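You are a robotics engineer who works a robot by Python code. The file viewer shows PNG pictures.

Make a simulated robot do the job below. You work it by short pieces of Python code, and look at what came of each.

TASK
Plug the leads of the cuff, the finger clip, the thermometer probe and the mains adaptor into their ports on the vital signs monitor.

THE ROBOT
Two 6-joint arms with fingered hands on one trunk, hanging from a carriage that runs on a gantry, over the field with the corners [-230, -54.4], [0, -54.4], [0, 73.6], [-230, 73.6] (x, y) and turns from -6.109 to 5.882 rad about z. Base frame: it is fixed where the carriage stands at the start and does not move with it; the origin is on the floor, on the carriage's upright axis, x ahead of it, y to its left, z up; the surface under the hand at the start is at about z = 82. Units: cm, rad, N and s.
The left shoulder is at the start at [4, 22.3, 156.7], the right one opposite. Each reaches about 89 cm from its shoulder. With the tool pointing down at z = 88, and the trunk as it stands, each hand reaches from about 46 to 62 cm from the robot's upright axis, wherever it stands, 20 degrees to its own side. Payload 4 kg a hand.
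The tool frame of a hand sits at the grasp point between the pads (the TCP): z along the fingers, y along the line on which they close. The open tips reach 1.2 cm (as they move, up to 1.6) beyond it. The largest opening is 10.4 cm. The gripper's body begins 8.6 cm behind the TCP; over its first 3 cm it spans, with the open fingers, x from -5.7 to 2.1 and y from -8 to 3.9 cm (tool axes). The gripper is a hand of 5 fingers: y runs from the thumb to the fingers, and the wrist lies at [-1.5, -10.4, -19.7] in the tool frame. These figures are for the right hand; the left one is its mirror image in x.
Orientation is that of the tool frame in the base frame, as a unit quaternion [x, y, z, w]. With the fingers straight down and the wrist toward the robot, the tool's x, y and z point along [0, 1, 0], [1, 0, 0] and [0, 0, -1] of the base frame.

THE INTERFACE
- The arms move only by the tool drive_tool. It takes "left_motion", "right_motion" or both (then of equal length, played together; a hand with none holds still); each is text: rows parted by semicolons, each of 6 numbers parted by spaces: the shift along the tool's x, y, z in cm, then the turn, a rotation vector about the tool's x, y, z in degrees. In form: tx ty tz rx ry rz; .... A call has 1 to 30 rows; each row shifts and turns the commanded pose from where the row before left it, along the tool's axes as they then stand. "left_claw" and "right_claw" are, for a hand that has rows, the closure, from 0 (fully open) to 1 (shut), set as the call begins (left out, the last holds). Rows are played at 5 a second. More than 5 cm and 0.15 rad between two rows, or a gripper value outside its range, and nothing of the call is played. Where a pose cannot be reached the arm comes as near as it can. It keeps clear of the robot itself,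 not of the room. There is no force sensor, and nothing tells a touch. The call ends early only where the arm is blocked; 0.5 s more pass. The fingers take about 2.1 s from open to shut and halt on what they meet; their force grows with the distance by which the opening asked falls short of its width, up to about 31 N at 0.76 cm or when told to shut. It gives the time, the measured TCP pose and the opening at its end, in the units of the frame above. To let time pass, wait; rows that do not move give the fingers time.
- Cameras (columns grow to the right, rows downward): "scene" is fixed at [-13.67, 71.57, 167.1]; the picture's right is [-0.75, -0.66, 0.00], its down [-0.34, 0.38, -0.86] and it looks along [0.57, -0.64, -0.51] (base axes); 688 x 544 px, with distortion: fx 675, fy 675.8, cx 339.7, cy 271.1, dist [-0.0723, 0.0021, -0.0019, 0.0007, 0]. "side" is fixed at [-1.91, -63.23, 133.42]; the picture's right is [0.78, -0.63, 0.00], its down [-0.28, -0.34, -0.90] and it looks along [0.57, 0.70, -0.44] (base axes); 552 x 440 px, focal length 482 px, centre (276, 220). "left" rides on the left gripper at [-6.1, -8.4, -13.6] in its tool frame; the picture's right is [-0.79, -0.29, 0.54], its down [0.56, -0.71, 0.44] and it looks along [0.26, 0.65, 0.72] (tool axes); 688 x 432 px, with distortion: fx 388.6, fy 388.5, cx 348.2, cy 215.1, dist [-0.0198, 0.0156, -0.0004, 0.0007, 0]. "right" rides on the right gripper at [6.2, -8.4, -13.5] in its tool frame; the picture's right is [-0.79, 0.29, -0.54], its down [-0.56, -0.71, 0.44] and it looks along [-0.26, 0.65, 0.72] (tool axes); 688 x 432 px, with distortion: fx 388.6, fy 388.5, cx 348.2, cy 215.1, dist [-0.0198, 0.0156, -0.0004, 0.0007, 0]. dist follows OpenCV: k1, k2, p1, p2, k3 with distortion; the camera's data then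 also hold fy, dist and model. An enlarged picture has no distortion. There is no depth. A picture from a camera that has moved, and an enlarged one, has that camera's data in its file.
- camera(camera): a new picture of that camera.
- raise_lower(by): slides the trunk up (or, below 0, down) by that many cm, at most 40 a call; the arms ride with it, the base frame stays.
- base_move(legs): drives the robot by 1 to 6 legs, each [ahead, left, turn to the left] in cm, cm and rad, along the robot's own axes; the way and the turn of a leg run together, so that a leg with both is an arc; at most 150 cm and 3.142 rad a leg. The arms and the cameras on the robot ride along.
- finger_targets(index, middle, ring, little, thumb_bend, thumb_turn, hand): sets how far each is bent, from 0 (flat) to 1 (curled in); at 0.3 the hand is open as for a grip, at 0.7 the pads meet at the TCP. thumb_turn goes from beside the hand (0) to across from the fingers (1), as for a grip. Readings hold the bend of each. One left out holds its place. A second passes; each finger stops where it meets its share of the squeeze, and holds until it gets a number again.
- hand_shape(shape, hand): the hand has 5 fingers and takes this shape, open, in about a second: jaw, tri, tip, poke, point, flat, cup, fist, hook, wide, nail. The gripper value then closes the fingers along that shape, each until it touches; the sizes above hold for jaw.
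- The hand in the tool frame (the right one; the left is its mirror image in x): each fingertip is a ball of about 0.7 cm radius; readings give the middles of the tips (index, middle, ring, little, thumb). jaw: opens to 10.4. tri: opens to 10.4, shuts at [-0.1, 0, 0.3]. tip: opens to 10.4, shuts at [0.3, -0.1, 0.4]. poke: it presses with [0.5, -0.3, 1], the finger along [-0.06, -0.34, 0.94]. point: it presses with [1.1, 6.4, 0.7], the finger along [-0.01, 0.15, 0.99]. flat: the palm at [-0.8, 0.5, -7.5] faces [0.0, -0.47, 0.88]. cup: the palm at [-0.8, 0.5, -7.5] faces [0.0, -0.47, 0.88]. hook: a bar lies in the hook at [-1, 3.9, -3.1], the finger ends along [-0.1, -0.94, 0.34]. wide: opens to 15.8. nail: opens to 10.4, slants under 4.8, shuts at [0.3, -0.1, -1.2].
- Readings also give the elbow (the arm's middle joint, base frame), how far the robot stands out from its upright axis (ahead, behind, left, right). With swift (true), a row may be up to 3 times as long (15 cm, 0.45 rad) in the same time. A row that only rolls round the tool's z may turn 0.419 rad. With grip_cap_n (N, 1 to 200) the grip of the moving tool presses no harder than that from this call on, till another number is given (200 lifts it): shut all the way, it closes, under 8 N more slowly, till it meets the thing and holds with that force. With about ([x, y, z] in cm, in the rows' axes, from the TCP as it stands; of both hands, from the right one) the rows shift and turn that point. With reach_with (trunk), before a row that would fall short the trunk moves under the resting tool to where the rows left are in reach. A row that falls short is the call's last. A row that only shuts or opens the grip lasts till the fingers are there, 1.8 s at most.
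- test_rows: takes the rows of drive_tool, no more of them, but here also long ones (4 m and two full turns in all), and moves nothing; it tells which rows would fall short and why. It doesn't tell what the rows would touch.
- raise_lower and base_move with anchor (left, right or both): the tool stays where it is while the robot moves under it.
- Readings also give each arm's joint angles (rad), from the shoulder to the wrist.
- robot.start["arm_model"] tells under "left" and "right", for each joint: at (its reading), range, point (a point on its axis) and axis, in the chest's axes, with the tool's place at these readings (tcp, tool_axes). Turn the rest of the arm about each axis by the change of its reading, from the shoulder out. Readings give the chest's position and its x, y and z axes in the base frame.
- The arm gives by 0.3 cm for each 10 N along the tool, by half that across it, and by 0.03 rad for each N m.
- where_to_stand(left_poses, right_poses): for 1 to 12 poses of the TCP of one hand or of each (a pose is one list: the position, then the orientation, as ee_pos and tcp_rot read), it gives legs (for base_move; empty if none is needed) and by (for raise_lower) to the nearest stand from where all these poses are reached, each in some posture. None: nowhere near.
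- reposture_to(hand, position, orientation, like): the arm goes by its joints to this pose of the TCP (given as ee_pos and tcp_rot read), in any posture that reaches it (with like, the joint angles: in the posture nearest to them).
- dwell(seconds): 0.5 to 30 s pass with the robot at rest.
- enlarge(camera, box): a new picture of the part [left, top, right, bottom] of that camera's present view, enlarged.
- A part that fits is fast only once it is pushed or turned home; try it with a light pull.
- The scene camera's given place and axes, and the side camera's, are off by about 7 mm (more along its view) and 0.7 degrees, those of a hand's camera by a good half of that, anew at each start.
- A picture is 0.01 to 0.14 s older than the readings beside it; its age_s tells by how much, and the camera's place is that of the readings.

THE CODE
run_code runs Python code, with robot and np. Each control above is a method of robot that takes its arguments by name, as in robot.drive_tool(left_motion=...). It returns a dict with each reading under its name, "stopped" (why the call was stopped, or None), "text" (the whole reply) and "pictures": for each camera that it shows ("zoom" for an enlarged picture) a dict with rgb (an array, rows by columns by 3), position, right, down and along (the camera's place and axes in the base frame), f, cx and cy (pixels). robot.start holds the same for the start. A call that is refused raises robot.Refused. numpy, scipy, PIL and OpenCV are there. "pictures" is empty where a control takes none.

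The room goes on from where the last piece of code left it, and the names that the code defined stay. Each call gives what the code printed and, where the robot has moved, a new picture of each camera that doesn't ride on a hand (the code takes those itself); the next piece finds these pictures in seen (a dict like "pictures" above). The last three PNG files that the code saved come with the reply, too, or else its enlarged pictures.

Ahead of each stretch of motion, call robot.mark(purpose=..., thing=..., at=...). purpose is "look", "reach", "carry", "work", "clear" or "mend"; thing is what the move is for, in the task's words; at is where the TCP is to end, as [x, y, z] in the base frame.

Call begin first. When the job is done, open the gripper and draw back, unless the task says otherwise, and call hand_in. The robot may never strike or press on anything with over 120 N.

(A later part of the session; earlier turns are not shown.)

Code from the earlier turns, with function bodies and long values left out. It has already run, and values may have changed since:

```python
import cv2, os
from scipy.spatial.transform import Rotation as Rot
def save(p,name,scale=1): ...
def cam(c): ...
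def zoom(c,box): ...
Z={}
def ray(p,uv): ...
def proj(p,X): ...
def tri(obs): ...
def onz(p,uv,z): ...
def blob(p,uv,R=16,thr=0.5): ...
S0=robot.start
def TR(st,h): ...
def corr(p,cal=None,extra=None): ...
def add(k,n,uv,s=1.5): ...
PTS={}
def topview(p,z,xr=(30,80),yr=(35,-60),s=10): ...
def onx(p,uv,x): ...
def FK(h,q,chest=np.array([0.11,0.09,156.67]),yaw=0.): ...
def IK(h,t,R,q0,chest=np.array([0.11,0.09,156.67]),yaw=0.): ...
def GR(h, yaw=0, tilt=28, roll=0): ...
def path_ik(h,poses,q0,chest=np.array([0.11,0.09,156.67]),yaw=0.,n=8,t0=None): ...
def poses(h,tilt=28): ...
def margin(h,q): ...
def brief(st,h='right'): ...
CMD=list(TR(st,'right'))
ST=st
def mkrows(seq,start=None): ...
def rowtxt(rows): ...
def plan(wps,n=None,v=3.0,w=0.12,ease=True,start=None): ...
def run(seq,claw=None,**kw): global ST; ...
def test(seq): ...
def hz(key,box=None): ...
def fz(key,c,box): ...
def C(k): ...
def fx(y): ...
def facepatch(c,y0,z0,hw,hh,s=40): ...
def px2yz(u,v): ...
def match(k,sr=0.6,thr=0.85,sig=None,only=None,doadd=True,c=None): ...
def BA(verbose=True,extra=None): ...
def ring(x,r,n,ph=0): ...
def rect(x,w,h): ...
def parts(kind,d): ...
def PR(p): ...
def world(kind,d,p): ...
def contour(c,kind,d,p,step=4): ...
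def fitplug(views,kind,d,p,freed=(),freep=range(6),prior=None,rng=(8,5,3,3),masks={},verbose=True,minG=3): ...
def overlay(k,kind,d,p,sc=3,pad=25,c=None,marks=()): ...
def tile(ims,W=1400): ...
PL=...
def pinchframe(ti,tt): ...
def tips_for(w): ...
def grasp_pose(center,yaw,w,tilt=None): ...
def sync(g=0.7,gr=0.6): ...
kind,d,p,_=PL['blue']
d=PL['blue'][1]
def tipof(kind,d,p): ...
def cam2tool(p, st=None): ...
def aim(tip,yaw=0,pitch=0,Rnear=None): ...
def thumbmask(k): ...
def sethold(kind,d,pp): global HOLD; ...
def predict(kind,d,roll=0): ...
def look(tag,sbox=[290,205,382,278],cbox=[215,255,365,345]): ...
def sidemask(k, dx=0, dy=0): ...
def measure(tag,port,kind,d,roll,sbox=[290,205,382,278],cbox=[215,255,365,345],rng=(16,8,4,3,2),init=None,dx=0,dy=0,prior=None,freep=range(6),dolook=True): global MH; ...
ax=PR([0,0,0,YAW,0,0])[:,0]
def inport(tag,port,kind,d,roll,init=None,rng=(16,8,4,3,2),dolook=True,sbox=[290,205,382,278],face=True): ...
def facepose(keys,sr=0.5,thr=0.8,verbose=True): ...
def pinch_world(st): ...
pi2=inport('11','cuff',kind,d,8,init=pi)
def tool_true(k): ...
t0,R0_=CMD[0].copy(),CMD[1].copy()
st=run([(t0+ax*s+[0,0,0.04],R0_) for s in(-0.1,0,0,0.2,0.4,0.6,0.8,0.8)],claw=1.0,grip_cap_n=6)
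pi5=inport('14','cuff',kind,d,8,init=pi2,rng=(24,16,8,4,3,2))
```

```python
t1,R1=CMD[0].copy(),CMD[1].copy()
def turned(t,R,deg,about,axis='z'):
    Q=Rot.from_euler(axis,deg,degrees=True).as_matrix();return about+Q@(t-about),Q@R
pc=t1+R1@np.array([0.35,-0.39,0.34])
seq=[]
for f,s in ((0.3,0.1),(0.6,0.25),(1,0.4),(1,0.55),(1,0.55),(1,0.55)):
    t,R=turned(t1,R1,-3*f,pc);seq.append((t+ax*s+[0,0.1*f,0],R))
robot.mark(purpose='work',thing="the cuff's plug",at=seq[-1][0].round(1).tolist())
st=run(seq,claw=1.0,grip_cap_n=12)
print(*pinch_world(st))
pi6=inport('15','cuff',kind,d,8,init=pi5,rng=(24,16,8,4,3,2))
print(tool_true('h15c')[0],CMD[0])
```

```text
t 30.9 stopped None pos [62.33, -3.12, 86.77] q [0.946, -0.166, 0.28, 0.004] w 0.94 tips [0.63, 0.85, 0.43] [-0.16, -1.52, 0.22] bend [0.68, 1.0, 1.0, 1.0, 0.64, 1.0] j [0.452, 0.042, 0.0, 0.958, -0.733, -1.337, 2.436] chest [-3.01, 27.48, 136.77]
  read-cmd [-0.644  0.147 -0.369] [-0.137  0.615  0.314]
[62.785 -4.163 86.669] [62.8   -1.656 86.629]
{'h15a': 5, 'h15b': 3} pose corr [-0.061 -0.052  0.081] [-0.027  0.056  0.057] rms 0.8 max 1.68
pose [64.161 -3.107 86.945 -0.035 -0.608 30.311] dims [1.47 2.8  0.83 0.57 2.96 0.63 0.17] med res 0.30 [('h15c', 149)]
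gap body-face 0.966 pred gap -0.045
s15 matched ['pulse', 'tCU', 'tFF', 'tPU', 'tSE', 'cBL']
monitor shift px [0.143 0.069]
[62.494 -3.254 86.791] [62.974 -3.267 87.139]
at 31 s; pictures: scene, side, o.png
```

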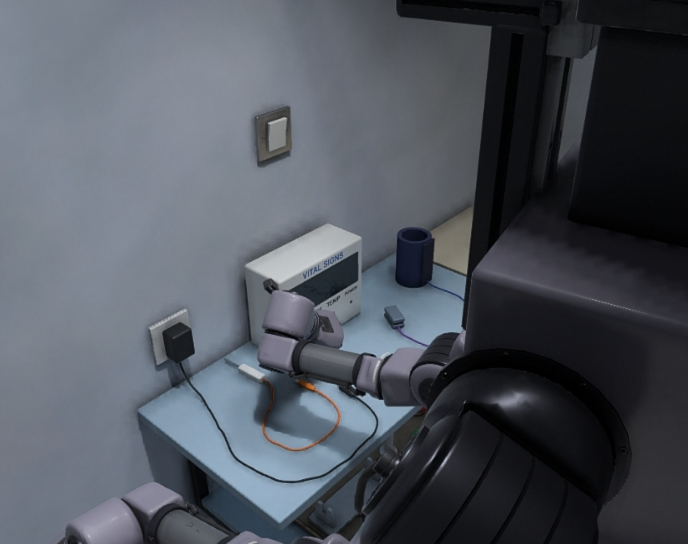

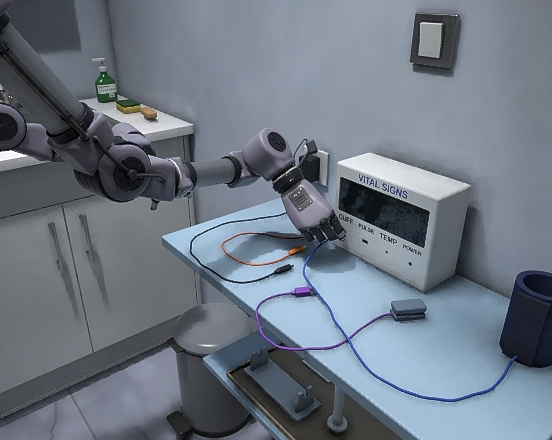

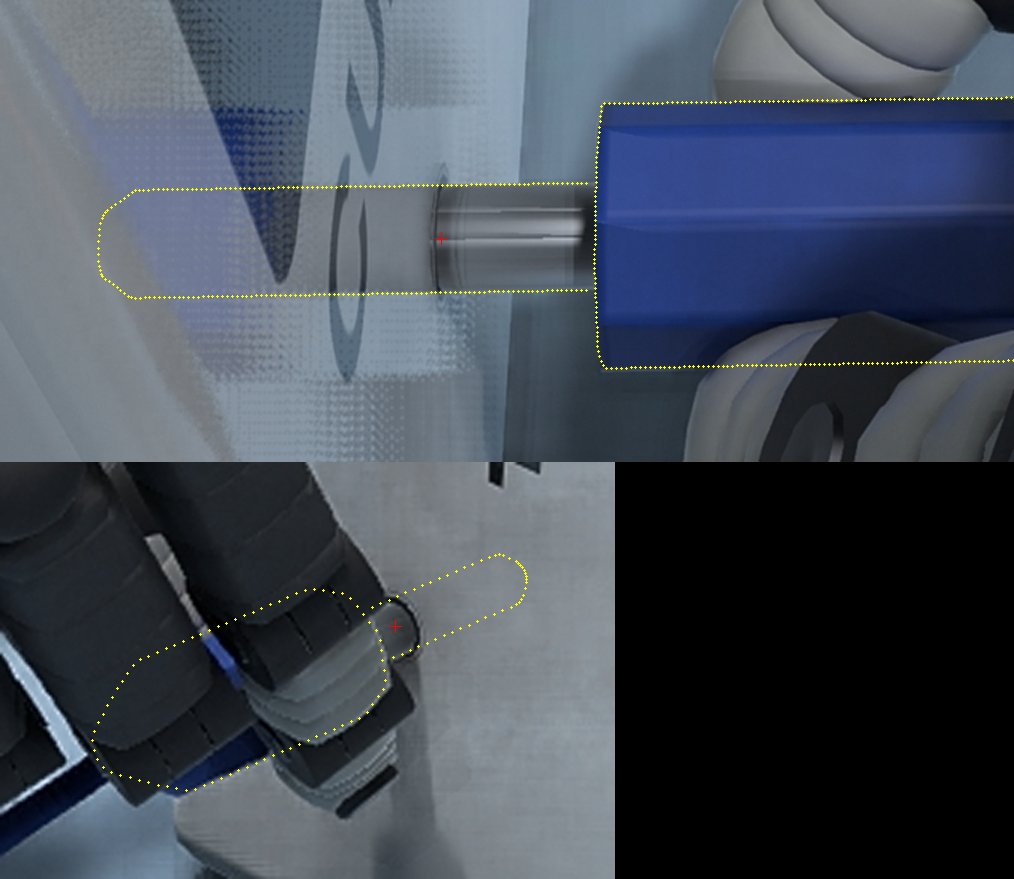

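```python
t1,R1=CMD[0].copy(),CMD[1].copy()
seq=[(t1+[0,0,z]+ax*s,R1) for z,s in((0.12,0.03),(0.25,0.06),(0.25,0.1),(0.25,0.1),(0.25,0.1))]
st=run(seq)
print(*pinch_world(st))
pi7=inport('16','cuff',kind,d,8,init=pi6,rng=(24,16,8,4,3,2))
print(tool_true('h16c')[0],CMD[0])
```

```text
t 32.0 stopped None pos [62.55, -3.12, 86.86] q [0.946, -0.165, 0.278, 0.003] w 0.94 tips [0.63, 0.85, 0.43] [-0.13, -1.51, 0.35] bend [0.68, 1.0, 1.0, 1.0, 0.64, 1.0] j [0.457, 0.044, 0.0, 0.958, -0.73, -1.339, 2.433] chest [-3.0, 27.49, 136.76]
  read-cmd [-0.524  0.147 -0.529] [-0.023  0.813  0.454]
[63.007 -4.161 86.755] [63.105 -1.686 86.626]
{'h16a': 5, 'h16b': 2} pose corr [-0.139 -0.111  0.052] [0.075 0.064 0.068] rms 0.41 max 0.89
pose [64.311 -3.141 86.97   0.047  0.723 30.4  ] dims [1.47 2.8  0.83 0.57 2.96 0.63 0.17] med res 0.31 [('h16c', 144)]
gap body-face 0.816 pred gap -0.145
s16 matched ['pulse', 'tCU', 'tFF', 'tPU', 'tSE', 'cBL']
monitor shift px [0.159 0.063]
[62.608 -3.284 86.896] [63.074 -3.267 87.389]
at 32 s; pictures: scene, side, o.png
```

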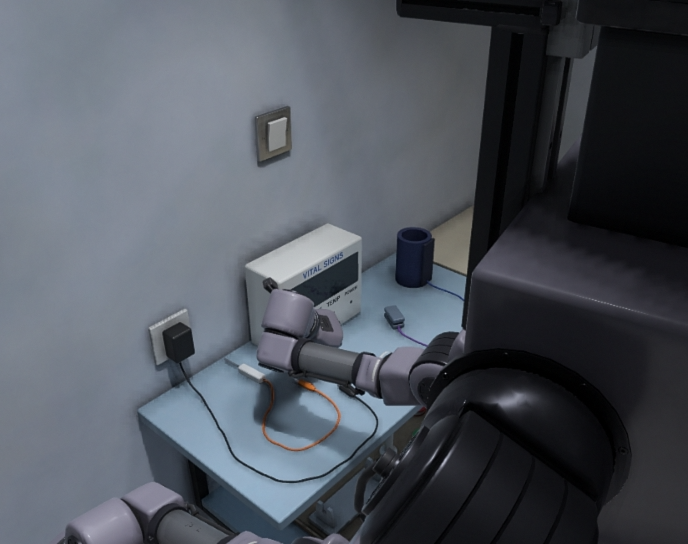

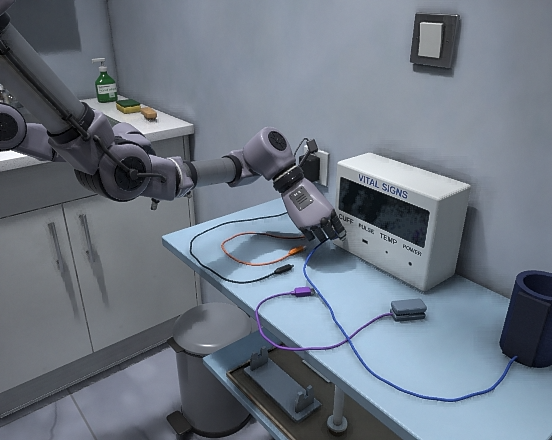

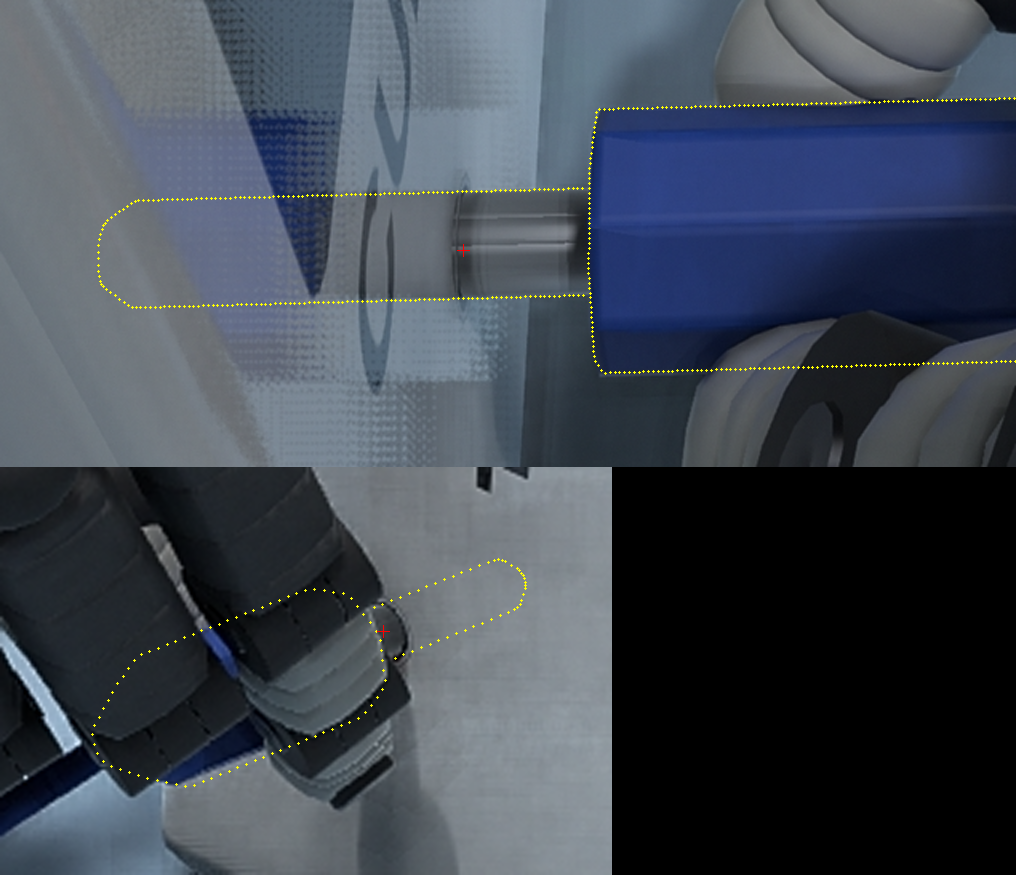

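```python
t1,R1=CMD[0].copy(),CMD[1].copy()
seq=[(t1+[0,0,-0.1]+ax*s,R1) for s in(0.15,0.33,0.51,0.69,0.87,1.0,1.0,1.0)]
robot.mark(purpose='work',thing="the cuff's plug",at=seq[-1][0].round(1).tolist())
st=run(seq)
print(*pinch_world(st))
look('17');print(Z['h17c']['position'])
save(tile([cv2.resize(Z['h17c']['rgb'],None,fx=1.2,fy=1.2),Z['s17']['rgb']]),'o.png')
```

```text
t 33.7 stopped None pos [63.43, -3.08, 86.84] q [0.946, -0.166, 0.278, 0.003] w 0.94 tips [0.63, 0.85, 0.43] [-0.13, -1.51, 0.35] bend [0.68, 1.0, 1.0, 1.0, 0.64, 1.0] j [0.492, 0.045, 0.0, 0.897, -0.733, -1.321, 2.445] chest [-2.87, 27.37, 136.73]
  read-cmd [-0.644  0.19  -0.449] [0.01  0.813 0.346]
[63.885 -4.122 86.735] [63.988 -1.647 86.606]
[ 63.86   4.2  102.28]
at 34 s; pictures: scene, side, o.png
```

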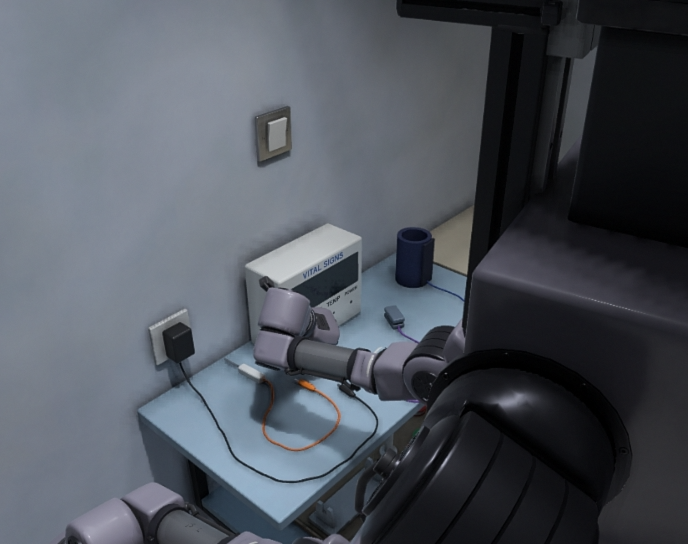

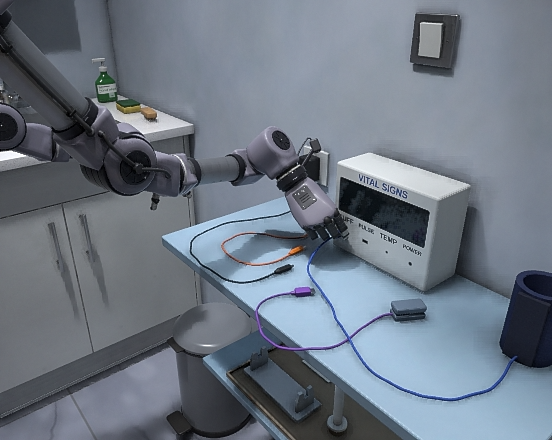

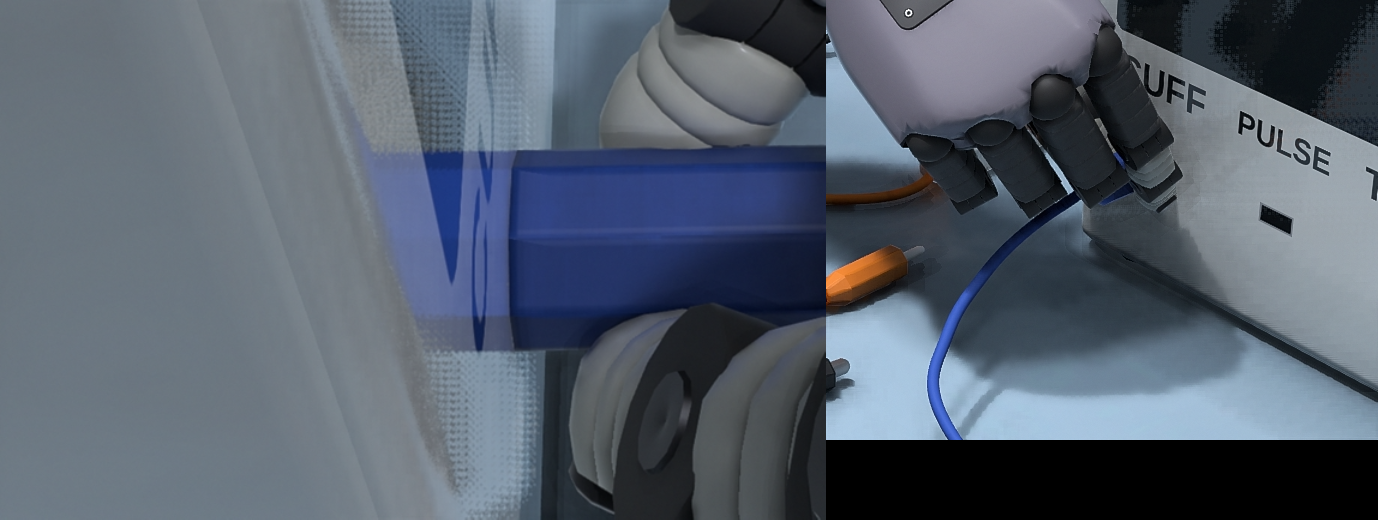

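```python
t1,R1=CMD[0].copy(),CMD[1].copy()
seq=[(t1+[0,0,z]-ax*s,R1) for s,z in((0.3,-0.12),(0.6,-0.25),(0.85,-0.35),(0.85,-0.35))]
robot.mark(purpose='work',thing="the cuff's plug",at=seq[-1][0].round(1).tolist())
st=run(seq)
look('18');print(Z['h18c']['position'])
fz('s18t','side',[245,215,375,319])
save(tile([cv2.resize(Z['h18c']['rgb'],None,fx=1.2,fy=1.2),Z['s18t']['rgb']]),'o.png')
```

```text
t 35.1 stopped None pos [63.28, -3.15, 86.69] q [0.945, -0.164, 0.282, 0.002] w 0.92 tips [0.58, 0.8, 0.42] [0.14, -1.47, 0.32] bend [0.69, 1.0, 1.0, 1.0, 0.64, 1.0] j [0.471, 0.045, 0.0, 0.925, -0.735, -1.319, 2.447] chest [-2.78, 27.44, 136.68]
  read-cmd [ 0.056  0.117 -0.249] [-0.025  0.329  0.577]
[ 63.46   4.16 102.33]
at 35 s; pictures: scene, side, o.png
```

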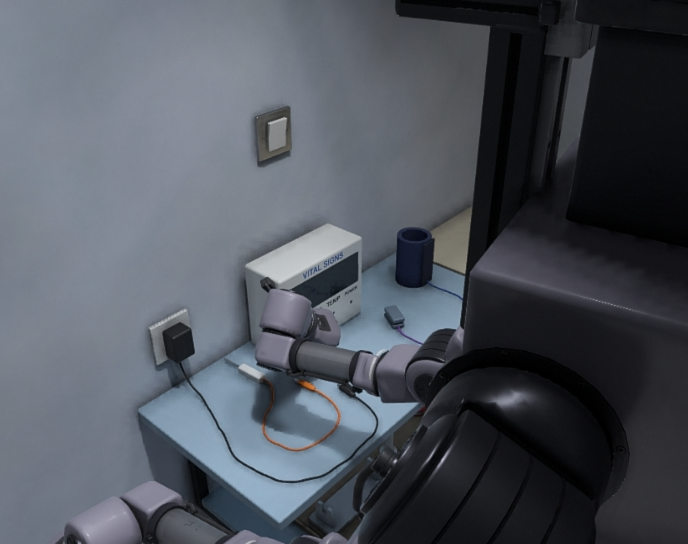

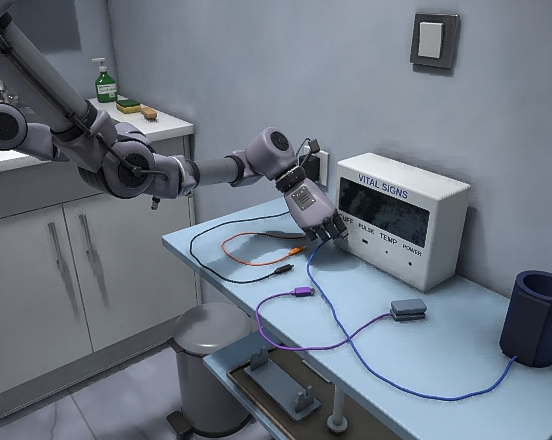

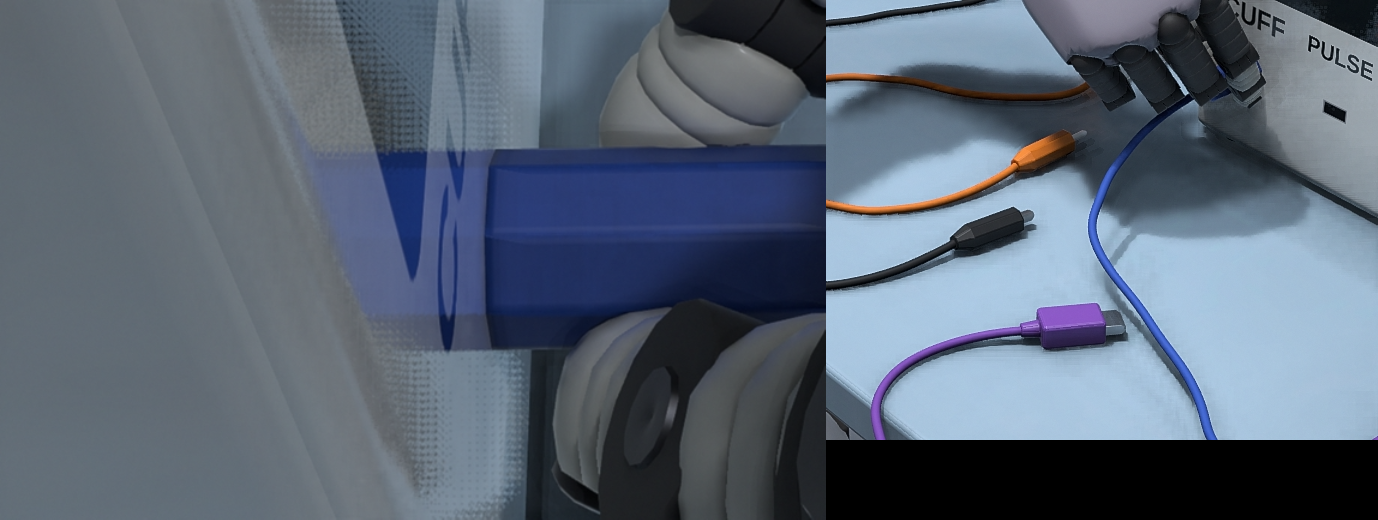

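```python
fz('s19','side',[258,255,350,328]);fz('s19cam','side',[265,110,357,183]);fz('c19cam','scene',[215,240,330,331])
kindp,dp,ppur,_=PL['purple']
dp=np.array([1.6,1.1,2.7,1.0,1.2,0.45,0.12]);p0=np.array([49.14,-10.0,82.62,-30,0,0])
save(tile([overlay('s_p2',kindp,dp,p0,sc=4,pad=20),overlay('s19',kindp,dp,p0,sc=4,pad=20),overlay('c_p2',kindp,dp,p0,sc=4,pad=20),overlay('h1b',kindp,dp,p0,sc=2,pad=20)]),'o.png')
save(tile([Z['s19cam']['rgb'],Z['c19cam']['rgb']]),'o2.png')
```

```text
at 35 s; pictures: o.png, o2.png
```

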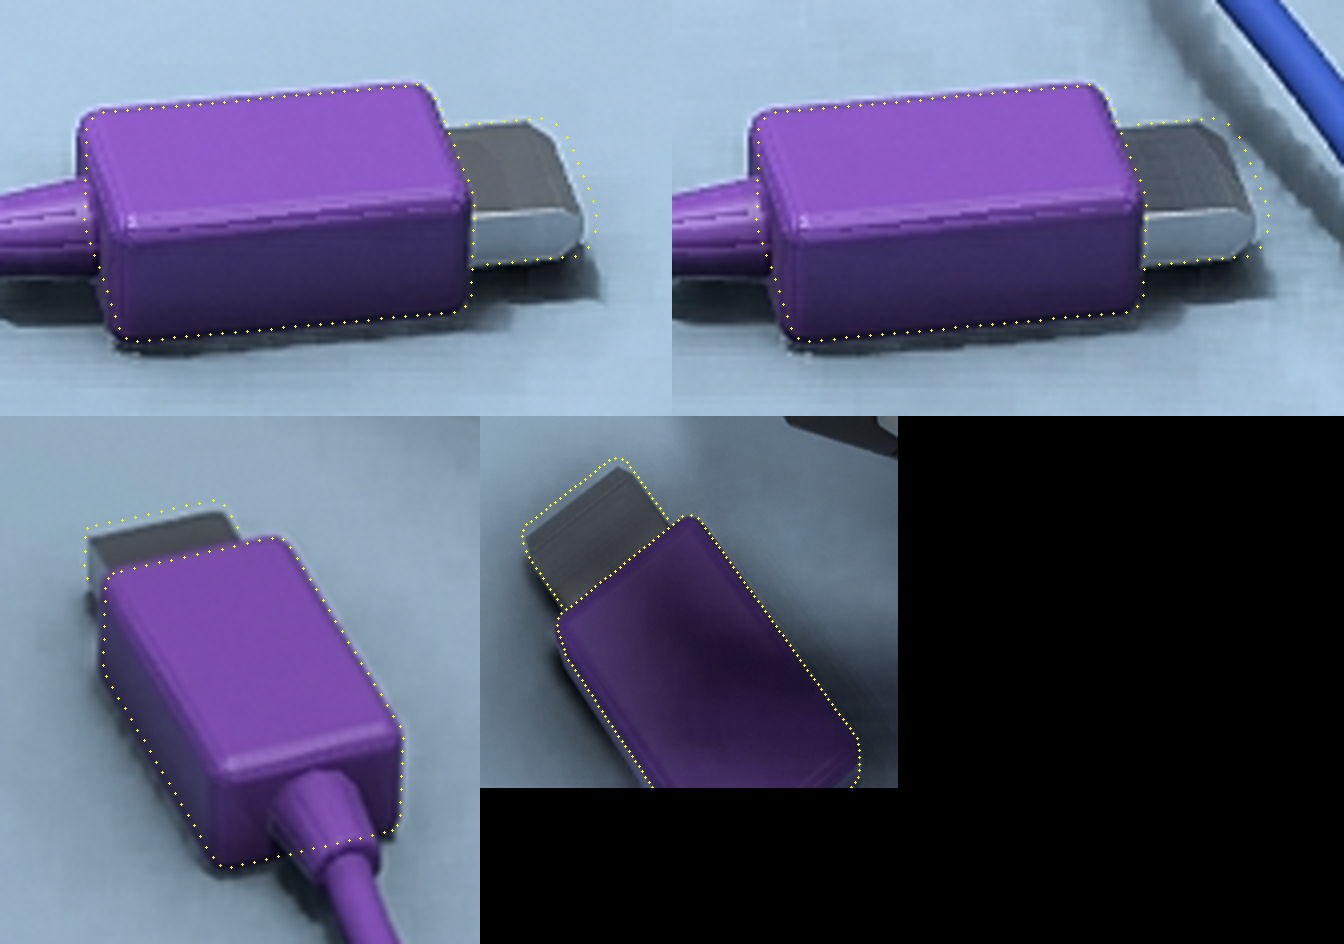

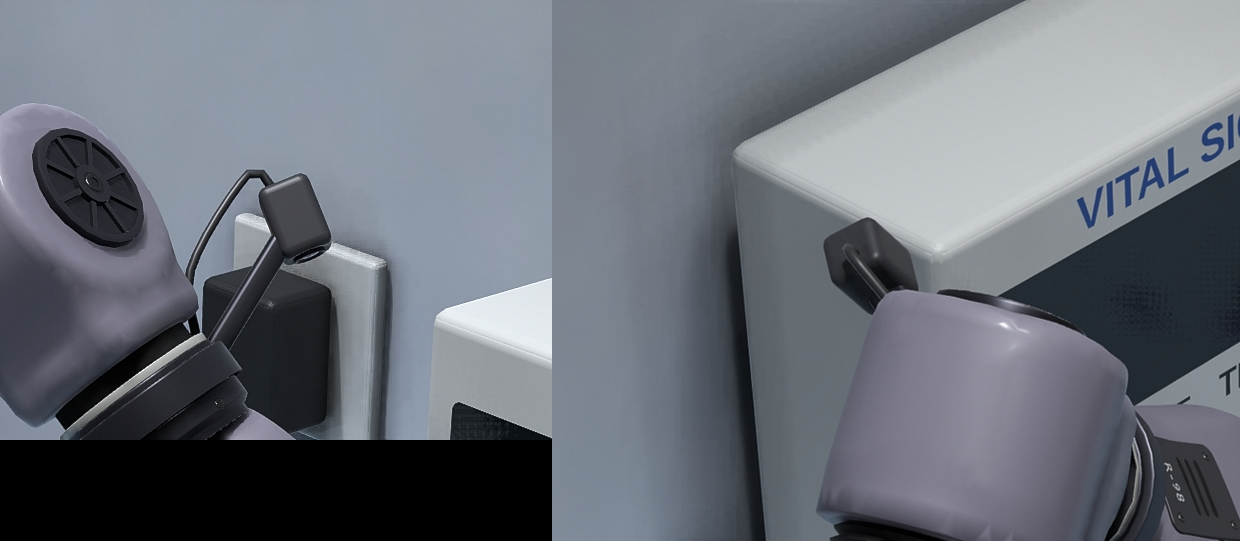

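```python
dp=np.array([1.6,1.1,2.75,0.9,1.2,0.45,0.13]);p0=np.array([49.14,-10.0,82.62,-30,0,0])
ppur,dp=fitplug(['s19','c_p2','h1b'],kindp,dp,p0,freed=[0,2,3,4,5,6],freep=[0,1,2,3],rng=(3,2,2))
PL['purple'][1:3]=[dp,ppur]
TILT=36
OFF=np.array([0.0,0.13,-0.1])
def grasp_pose2(center,yaw,tilt=None,w=1.45):
    m,Rp=pinchframe(*tips_for(w));m=m+Rp[:,1]*-0.15;R=GR('right',yaw,tilt or TILT)@Rp.T
    return np.array(center)-R@m-OFF,R
ctr=ppur[:3]+PR(ppur)@[-1.8,0,0];ctr[2]=82.78
tg,Rg=grasp_pose2(ctr,ppur[3]);print(ctr,tg)
t1,R1=CMD[0].copy(),CMD[1].copy()
open_rows=[(t1+[0.1,0,-0.1],R1)]*2
start=open_rows[-1]
wps=[(t1+[-1.8,0,3.0],R1),(tg+[3.0,1.5,7.0],Rot.from_rotvec(0.85*Rot.from_matrix(Rg@R1.T).as_rotvec()).as_matrix()@R1),(tg+[0,0,3.0],Rg),(tg+[0,0,0.6],Rg)]
seq=open_rows+plan(wps,v=2.2,start=start);print(len(seq));test(seq)
q=np.array(ST['right_joint angles']);ch=np.array([-2.71,27.36,136.77])
for t,R in seq[::2]+seq[-1:]:
    q,e=IK('right',t,R,q,ch,0.197);print(t,q,round(e,2))
save(topview(Z['s18t'],82.4,(40,66),(8,-20),30),'top.png')
save(tile([overlay('s19',kindp,dp,ppur,sc=4,pad=20),overlay('c_p2',kindp,dp,ppur,sc=4,pad=20),overlay('h1b',kindp,dp,ppur,sc=2,pad=20)]),'o.png')
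```

```text
pose [ 49.149  -9.98   82.604 -30.272   0.      0.   ] dims [1.665 1.1   2.752 0.916 1.2   0.434 0.141] med res 0.23 [('s19', 83), ('c_p2', 77), ('h1b', 110)]
[47.595 -9.073 82.78 ] [47.112 -9.113 82.953]
15
every row is in reach
right fingertips at the last pose, as now bent (base frame): [[47.1, -10.2, 83.4], [43.8, -6.4, 87.6], [42.7, -5.1, 87.2], [41.7, -3.8, 86.8], [48.3, -8.2, 83.4]]
[63.324 -3.267 86.839] [ 0.475  0.044  0.     0.919 -0.737 -1.32   2.46 ] 0.0
[62.697 -3.267 88.38 ] [ 0.447  0.043  0.     1.016 -0.727 -1.373  2.414] 0.0
[60.845 -3.31  89.941] [ 0.392  0.036  0.     1.15  -0.727 -1.451  2.383] 0.0
[57.246 -4.386 89.949] [ 0.317  0.032  0.     1.254 -0.742 -1.544  2.455] 0.0
[52.61  -6.437 89.953] [ 0.218  0.048  0.     1.384 -0.735 -1.645  2.534] 0.0
[49.142 -8.076 89.548] [ 0.147  0.066  0.     1.457 -0.719 -1.711  2.611] 0.0
[47.147 -9.095 86.35 ] [ 0.098  0.076  0.     1.413 -0.701 -1.667  2.707] 0.0
[47.112 -9.113 83.553] [ 0.105  0.07   0.     1.314 -0.702 -1.6    2.77 ] 0.0
[47.112 -9.113 83.553] [ 0.105  0.07   0.     1.314 -0.702 -1.6    2.77 ] 0.0
at 35 s; pictures: scene, side, top.png, o.png
```

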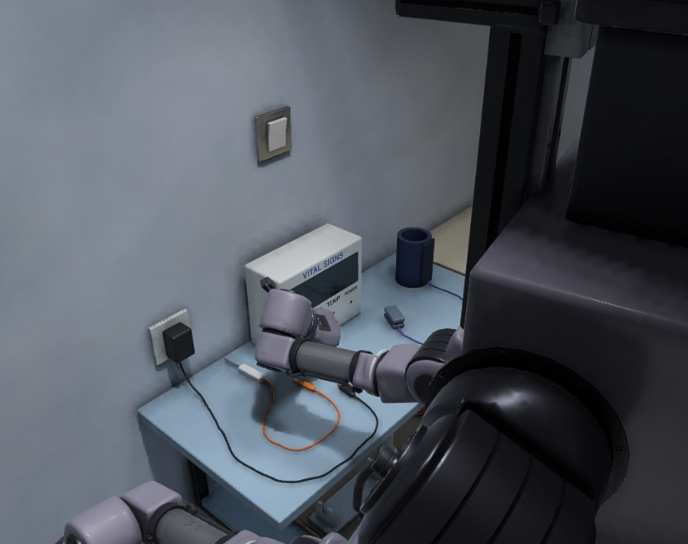

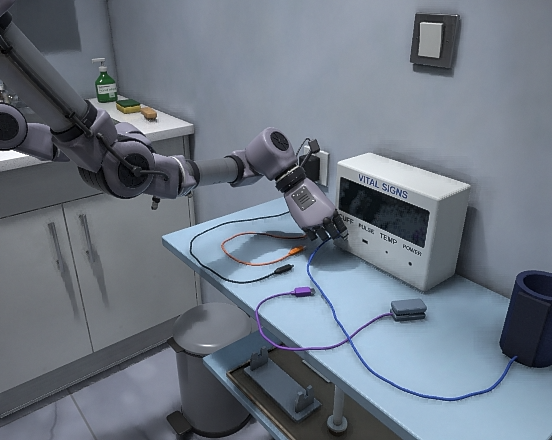

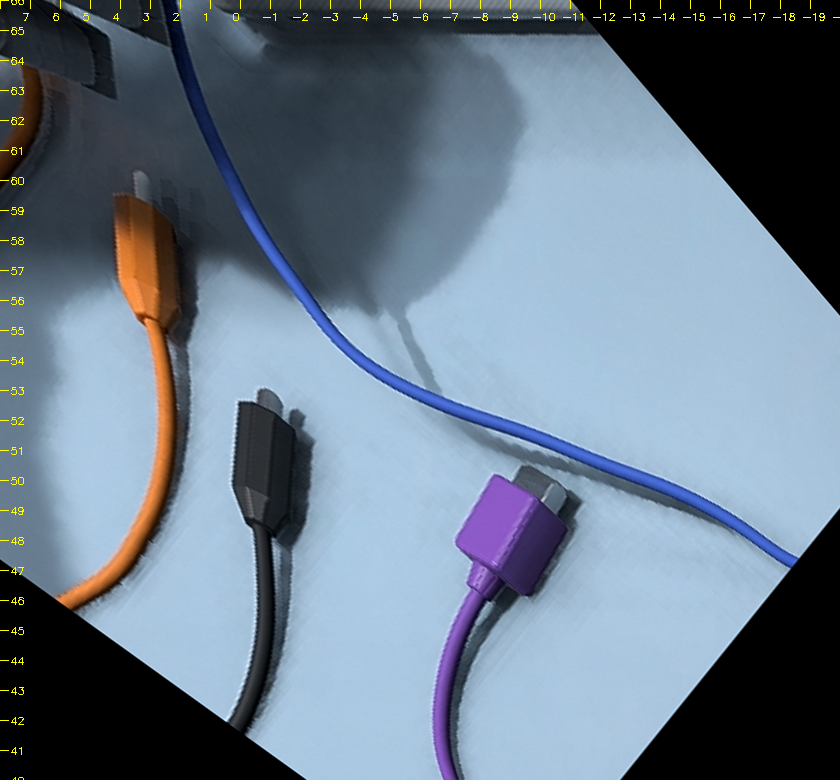

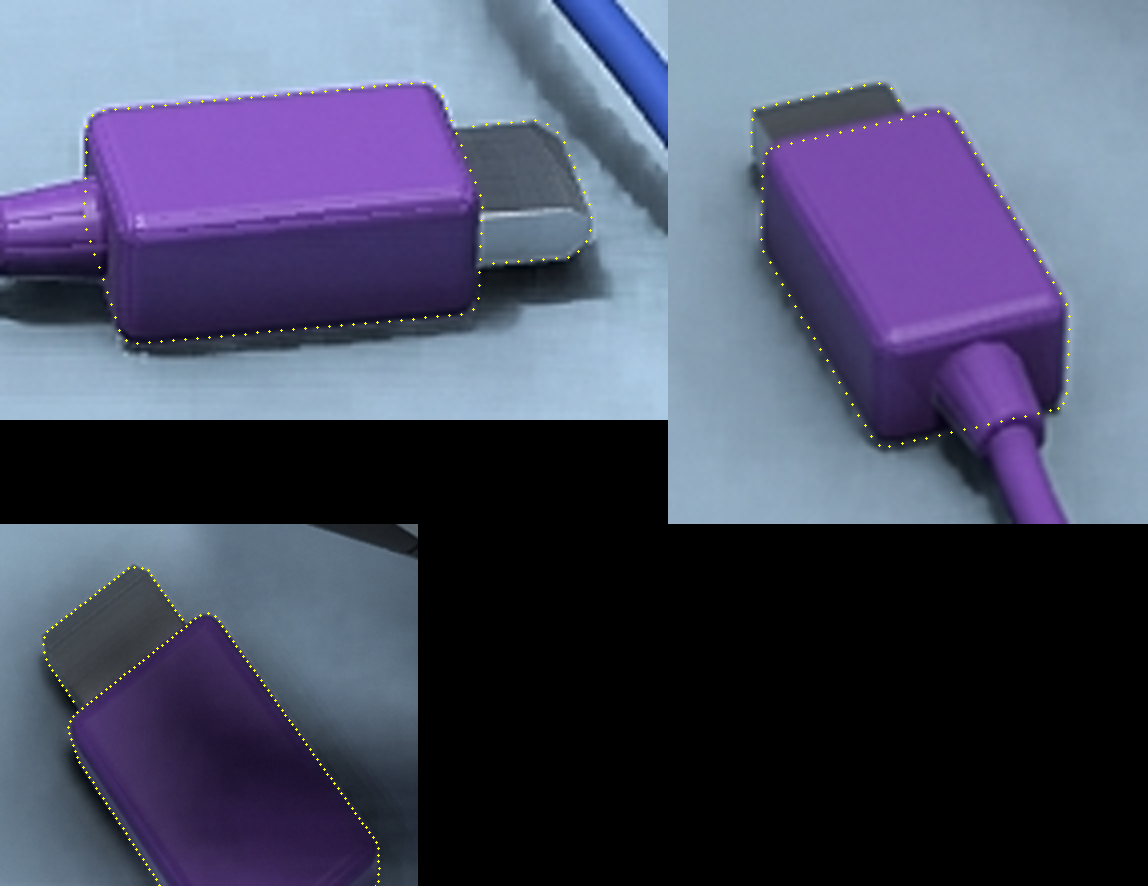

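```python
def tri_tool(obs):
    A=np.zeros((3,3));b=np.zeros(3)
    for k,uv,s_ in obs:
        o,dd=ray(C(k),uv);t,R=TR(s_,'right');o=R.T@(o-t);dd=R.T@dd;M=np.eye(3)-np.outer(dd,dd);A+=M;b+=M@o
    return np.linalg.solve(A,b)
Z['s_rh2']['cam']='side'
pip=tri_tool([('s_rh2',(406,146),S0),('s17',(150,190),Z['s17']['st'])]);print('little knuckle',pip,'height at grasp',(tg+OFF+Rg@pip)[2]-0.85-82.04)
robot.mark(purpose='clear',thing="the cuff's plug",at=wps[0][0].round(1).tolist())
st=run(open_rows+plan(wps[:1],n=3,start=start),claw=0.71)
wps2=wps[1:3]+[(tg+[0,0,0.1],Rg)]
robot.mark(purpose='reach',thing="the finger clip's plug",at=tg.round(1).tolist())
st=run(plan(wps2,v=2.2))
print(*pinch_world(st))
hz('h20');hz('h20c',[215,235,395,355]);fz('s20','side',[250,245,342,318]);fz('s20p','side',[300,205,392,278])
save(Z['h20'],'r.png',1.2);save(tile([overlay('h20c',kindp,dp,ppur,sc=1.5,pad=130),Z['s20']['rgb'],Z['s20p']['rgb']]),'o.png')
```

```text
little knuckle [-4.851  1.984 -4.694] height at grasp 0.7499325581446072
t 37.3 stopped None pos [61.49, -3.24, 89.86] q [0.945, -0.165, 0.282, 0.003] w 2.93 tips [0.73, 2.11, 0.39] [-0.06, -2.36, 0.33] bend [0.59, 0.93, 0.95, 0.96, 0.59, 1.0] j [0.405, 0.042, 0.0, 1.133, -0.717, -1.428, 2.356] chest [-2.77, 27.41, 136.68]
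  read-cmd [ 0.066  0.027 -0.079] [-0.101  0.348  0.436]
t 40.6 stopped None pos [47.16, -9.31, 82.93] q [0.884, -0.352, 0.301, 0.067] w 2.94 tips [0.73, 2.11, 0.39] [0.02, -2.24, 0.38] bend [0.59, 0.93, 0.95, 0.96, 0.59, 1.0] j [0.106, 0.073, 0.0, 1.293, -0.698, -1.583, 2.777] chest [-2.77, 27.41, 136.69]
  read-cmd [ 0.048 -0.197 -0.123] [0.021 0.171 0.122]
[ 46.368 -11.432  82.84 ] [48.839 -7.782 82.843]
at 41 s; pictures: scene, side, r.png, o.png
```

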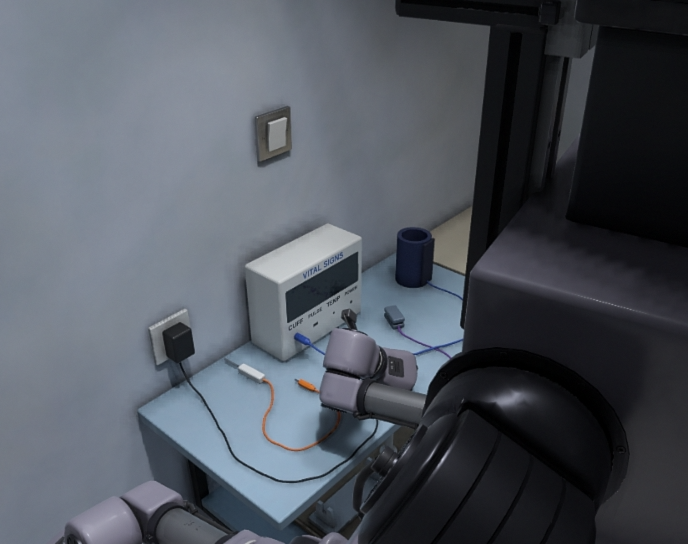

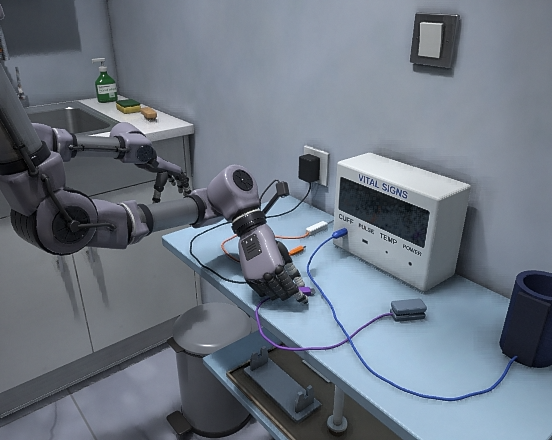

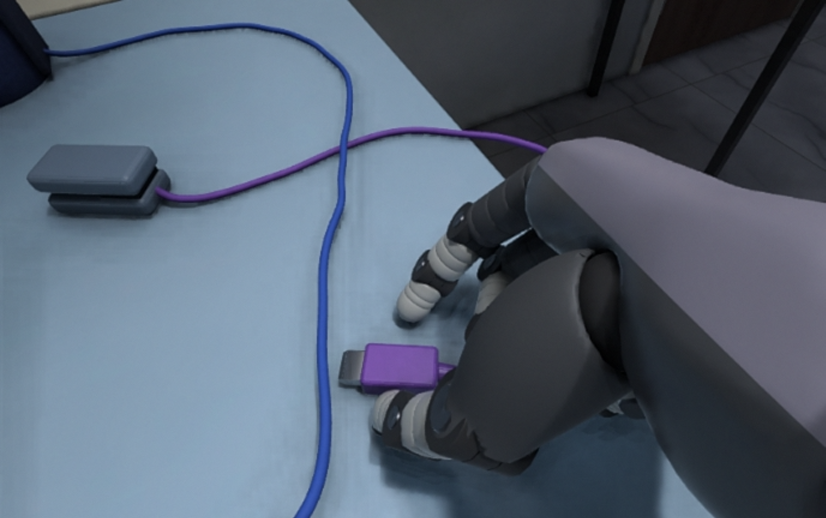

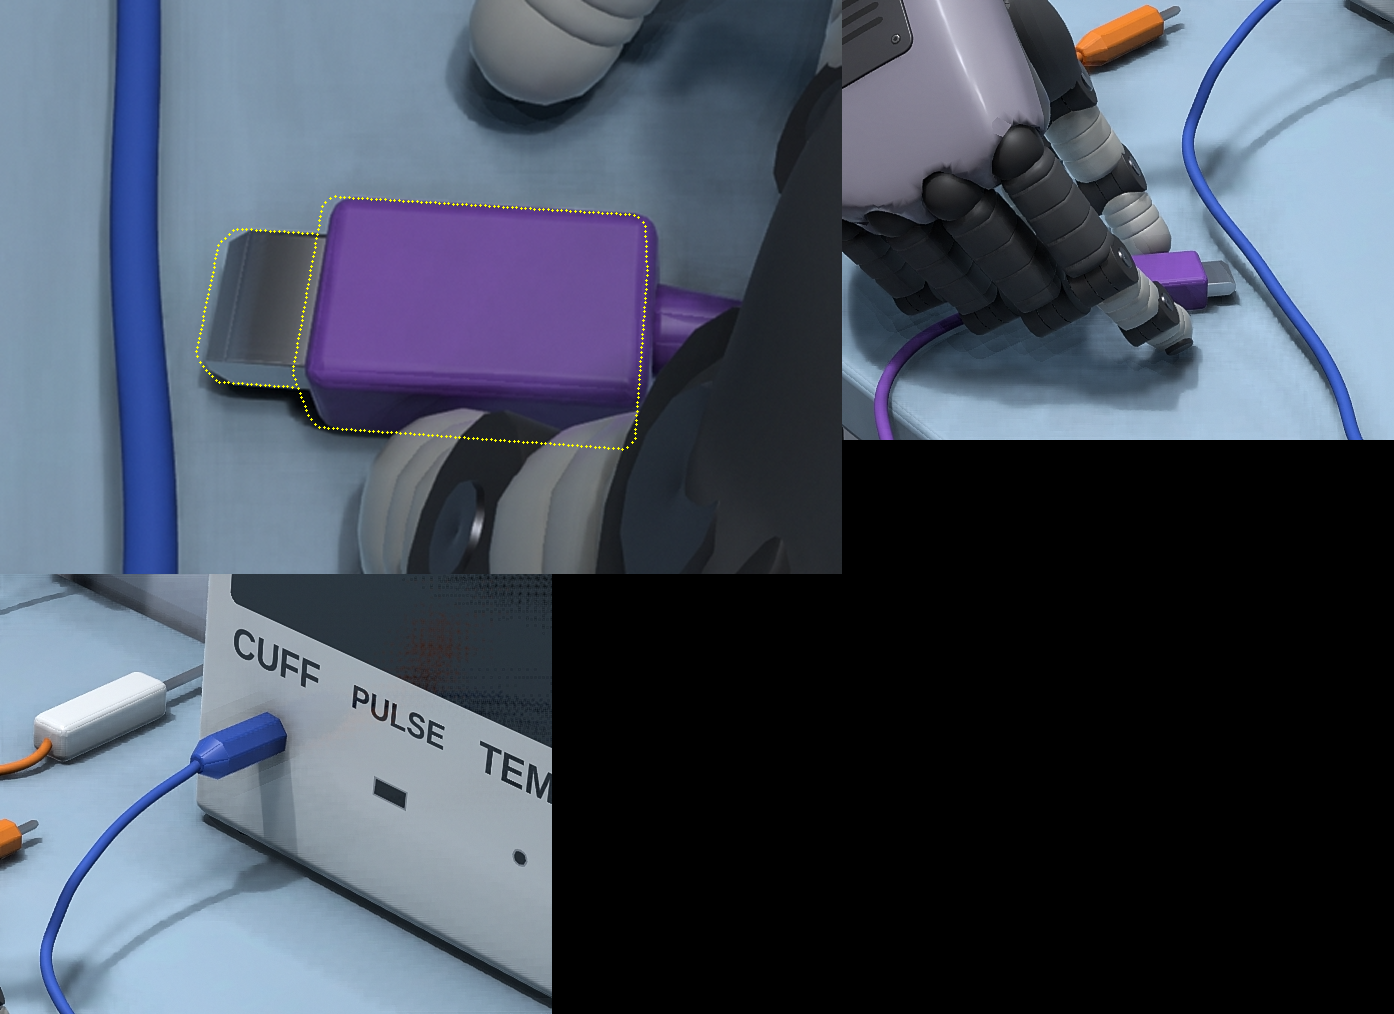

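```python
fz('c20p','scene',[255,290,370,381])
pb,_=fitplug(['s20p','c20p'],'round',np.array([1.47,2.8,0.83,0.57,0.05,0.3,0.02]),np.r_[PTS['cuff'],0,0,0],rng=(4,3,2));print('blue gap',PTS['cuff']-pb[:3])
pq=ppur.copy();pq[:3]+=PR(ppur)@[-0.1,0,0]
m=[[(330,335),(365,305),(440,305),(510,310),(545,230),(688,150),(688,433),(330,433)]]
ph,dh=fitplug(['h20c'],kindp,dp,pq,freed=[0,2,3,4,6],freep=[0,1,3],rng=(10,6,4,3,2),masks={'h20c':m})
t,R=cam2tool(Z['h20c'])
for i in (0,4): print('tip in plug frame',PR(ph).T@(t+R@np.array(ST['right_fingertips'][i])-ph[:3]))
save(tile([overlay('h20c',kindp,dh,ph,sc=2,pad=60),overlay('s20p','round',np.array([1.47,2.8,0.83,0.57,0.05,0.3,0.02]),pb,sc=3,pad=20)]),'o.png')
```

```text
pose [65.158 -3.117 86.96  -0.147  0.109  4.092] dims [1.47 2.8  0.83 0.57 0.05 0.3  0.02] med res 0.14 [('s20p', 55), ('c20p', 60)]
blue gap [-0.032  0.008 -0.001]
pose [ 49.073  -9.932  82.604 -30.029   0.      0.   ] dims [1.67  1.1   2.755 0.923 1.213 0.434 0.145] med res 0.10 [('h20c', 147)]
tip in plug frame [-1.571 -2.616  0.481]
tip in plug frame [-1.278  1.782  0.483]
at 41 s; pictures: o.png
```

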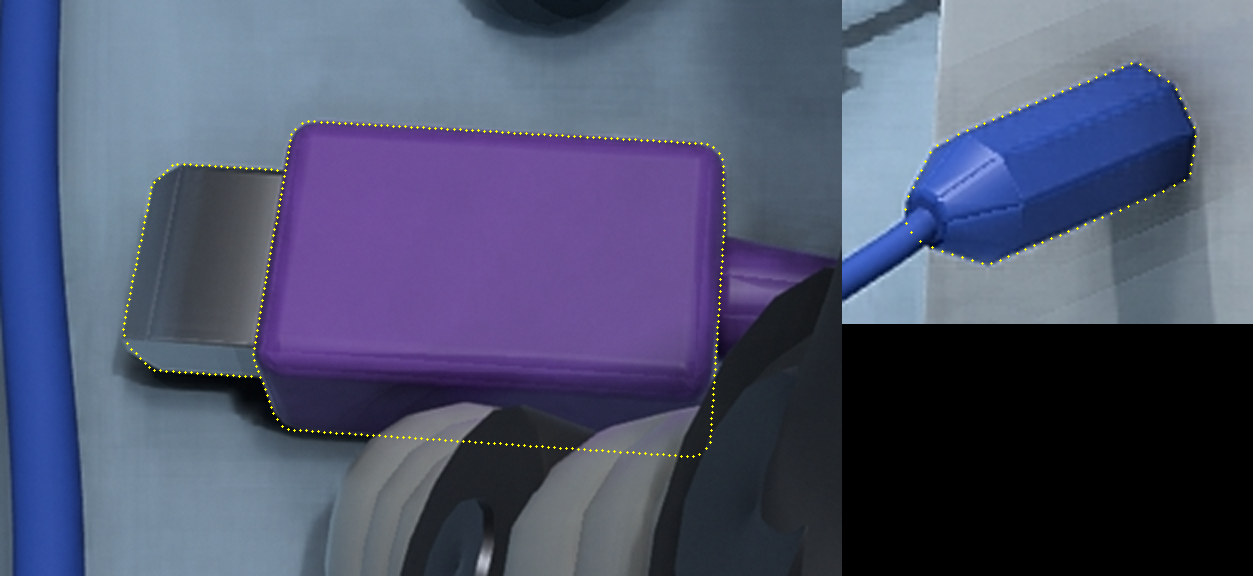

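```python
PL['purple'][1]=dp=np.array([1.67,1.1,2.755,0.92,1.2,0.44,0.143])
t1,R1=CMD[0].copy(),CMD[1].copy()
t2=t1+PR(ph)@[-0.42,0.22,-0.22]
robot.mark(purpose='reach',thing="the finger clip's plug",at=t2.round(1).tolist())
st=run(plan([(t2,R1)],n=2))
print(*pinch_world(st))
st=run([(t2,R1)]*5,claw=1.0,grip_cap_n=12)
print(*pinch_world(st))
hz('h21c',[215,235,395,355]);fz('s21','side',[250,245,342,318])
save(tile([overlay('h21c',kindp,dp,ppur,sc=1.5,pad=130),overlay('s21',kindp,dp,ppur,sc=2.5,pad=60)]),'o.png')
```

```text
t 41.5 stopped None pos [47.0, -8.92, 82.97] q [0.884, -0.349, 0.303, 0.067] w 2.95 tips [0.73, 2.11, 0.39] [0.05, -2.21, 0.28] bend [0.59, 0.93, 0.95, 0.96, 0.59, 1.0] j [0.099, 0.065, 0.0, 1.3, -0.71, -1.585, 2.78] chest [-2.76, 27.4, 136.69]
  read-cmd [ 0.142 -0.207  0.137] [-0.164 -0.008  0.441]
[ 46.221 -11.047  82.884] [48.62  -7.39  82.979]
t 43.0 stopped None pos [47.05, -8.83, 83.1] q [0.884, -0.35, 0.303, 0.064] w 1.1 tips [0.62, 1.01, 0.39] [0.1, -1.53, 0.31] bend [0.68, 0.96, 0.98, 0.99, 0.64, 1.0] j [0.099, 0.065, 0.0, 1.304, -0.707, -1.583, 2.78] chest [-2.73, 27.41, 136.68]
  read-cmd [ 0.192 -0.117  0.267] [ 0.175 -0.137  0.444]
[ 46.931 -10.071  83.045] [48.266 -7.846 83.059]
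at 43 s; pictures: scene, side, o.png
```

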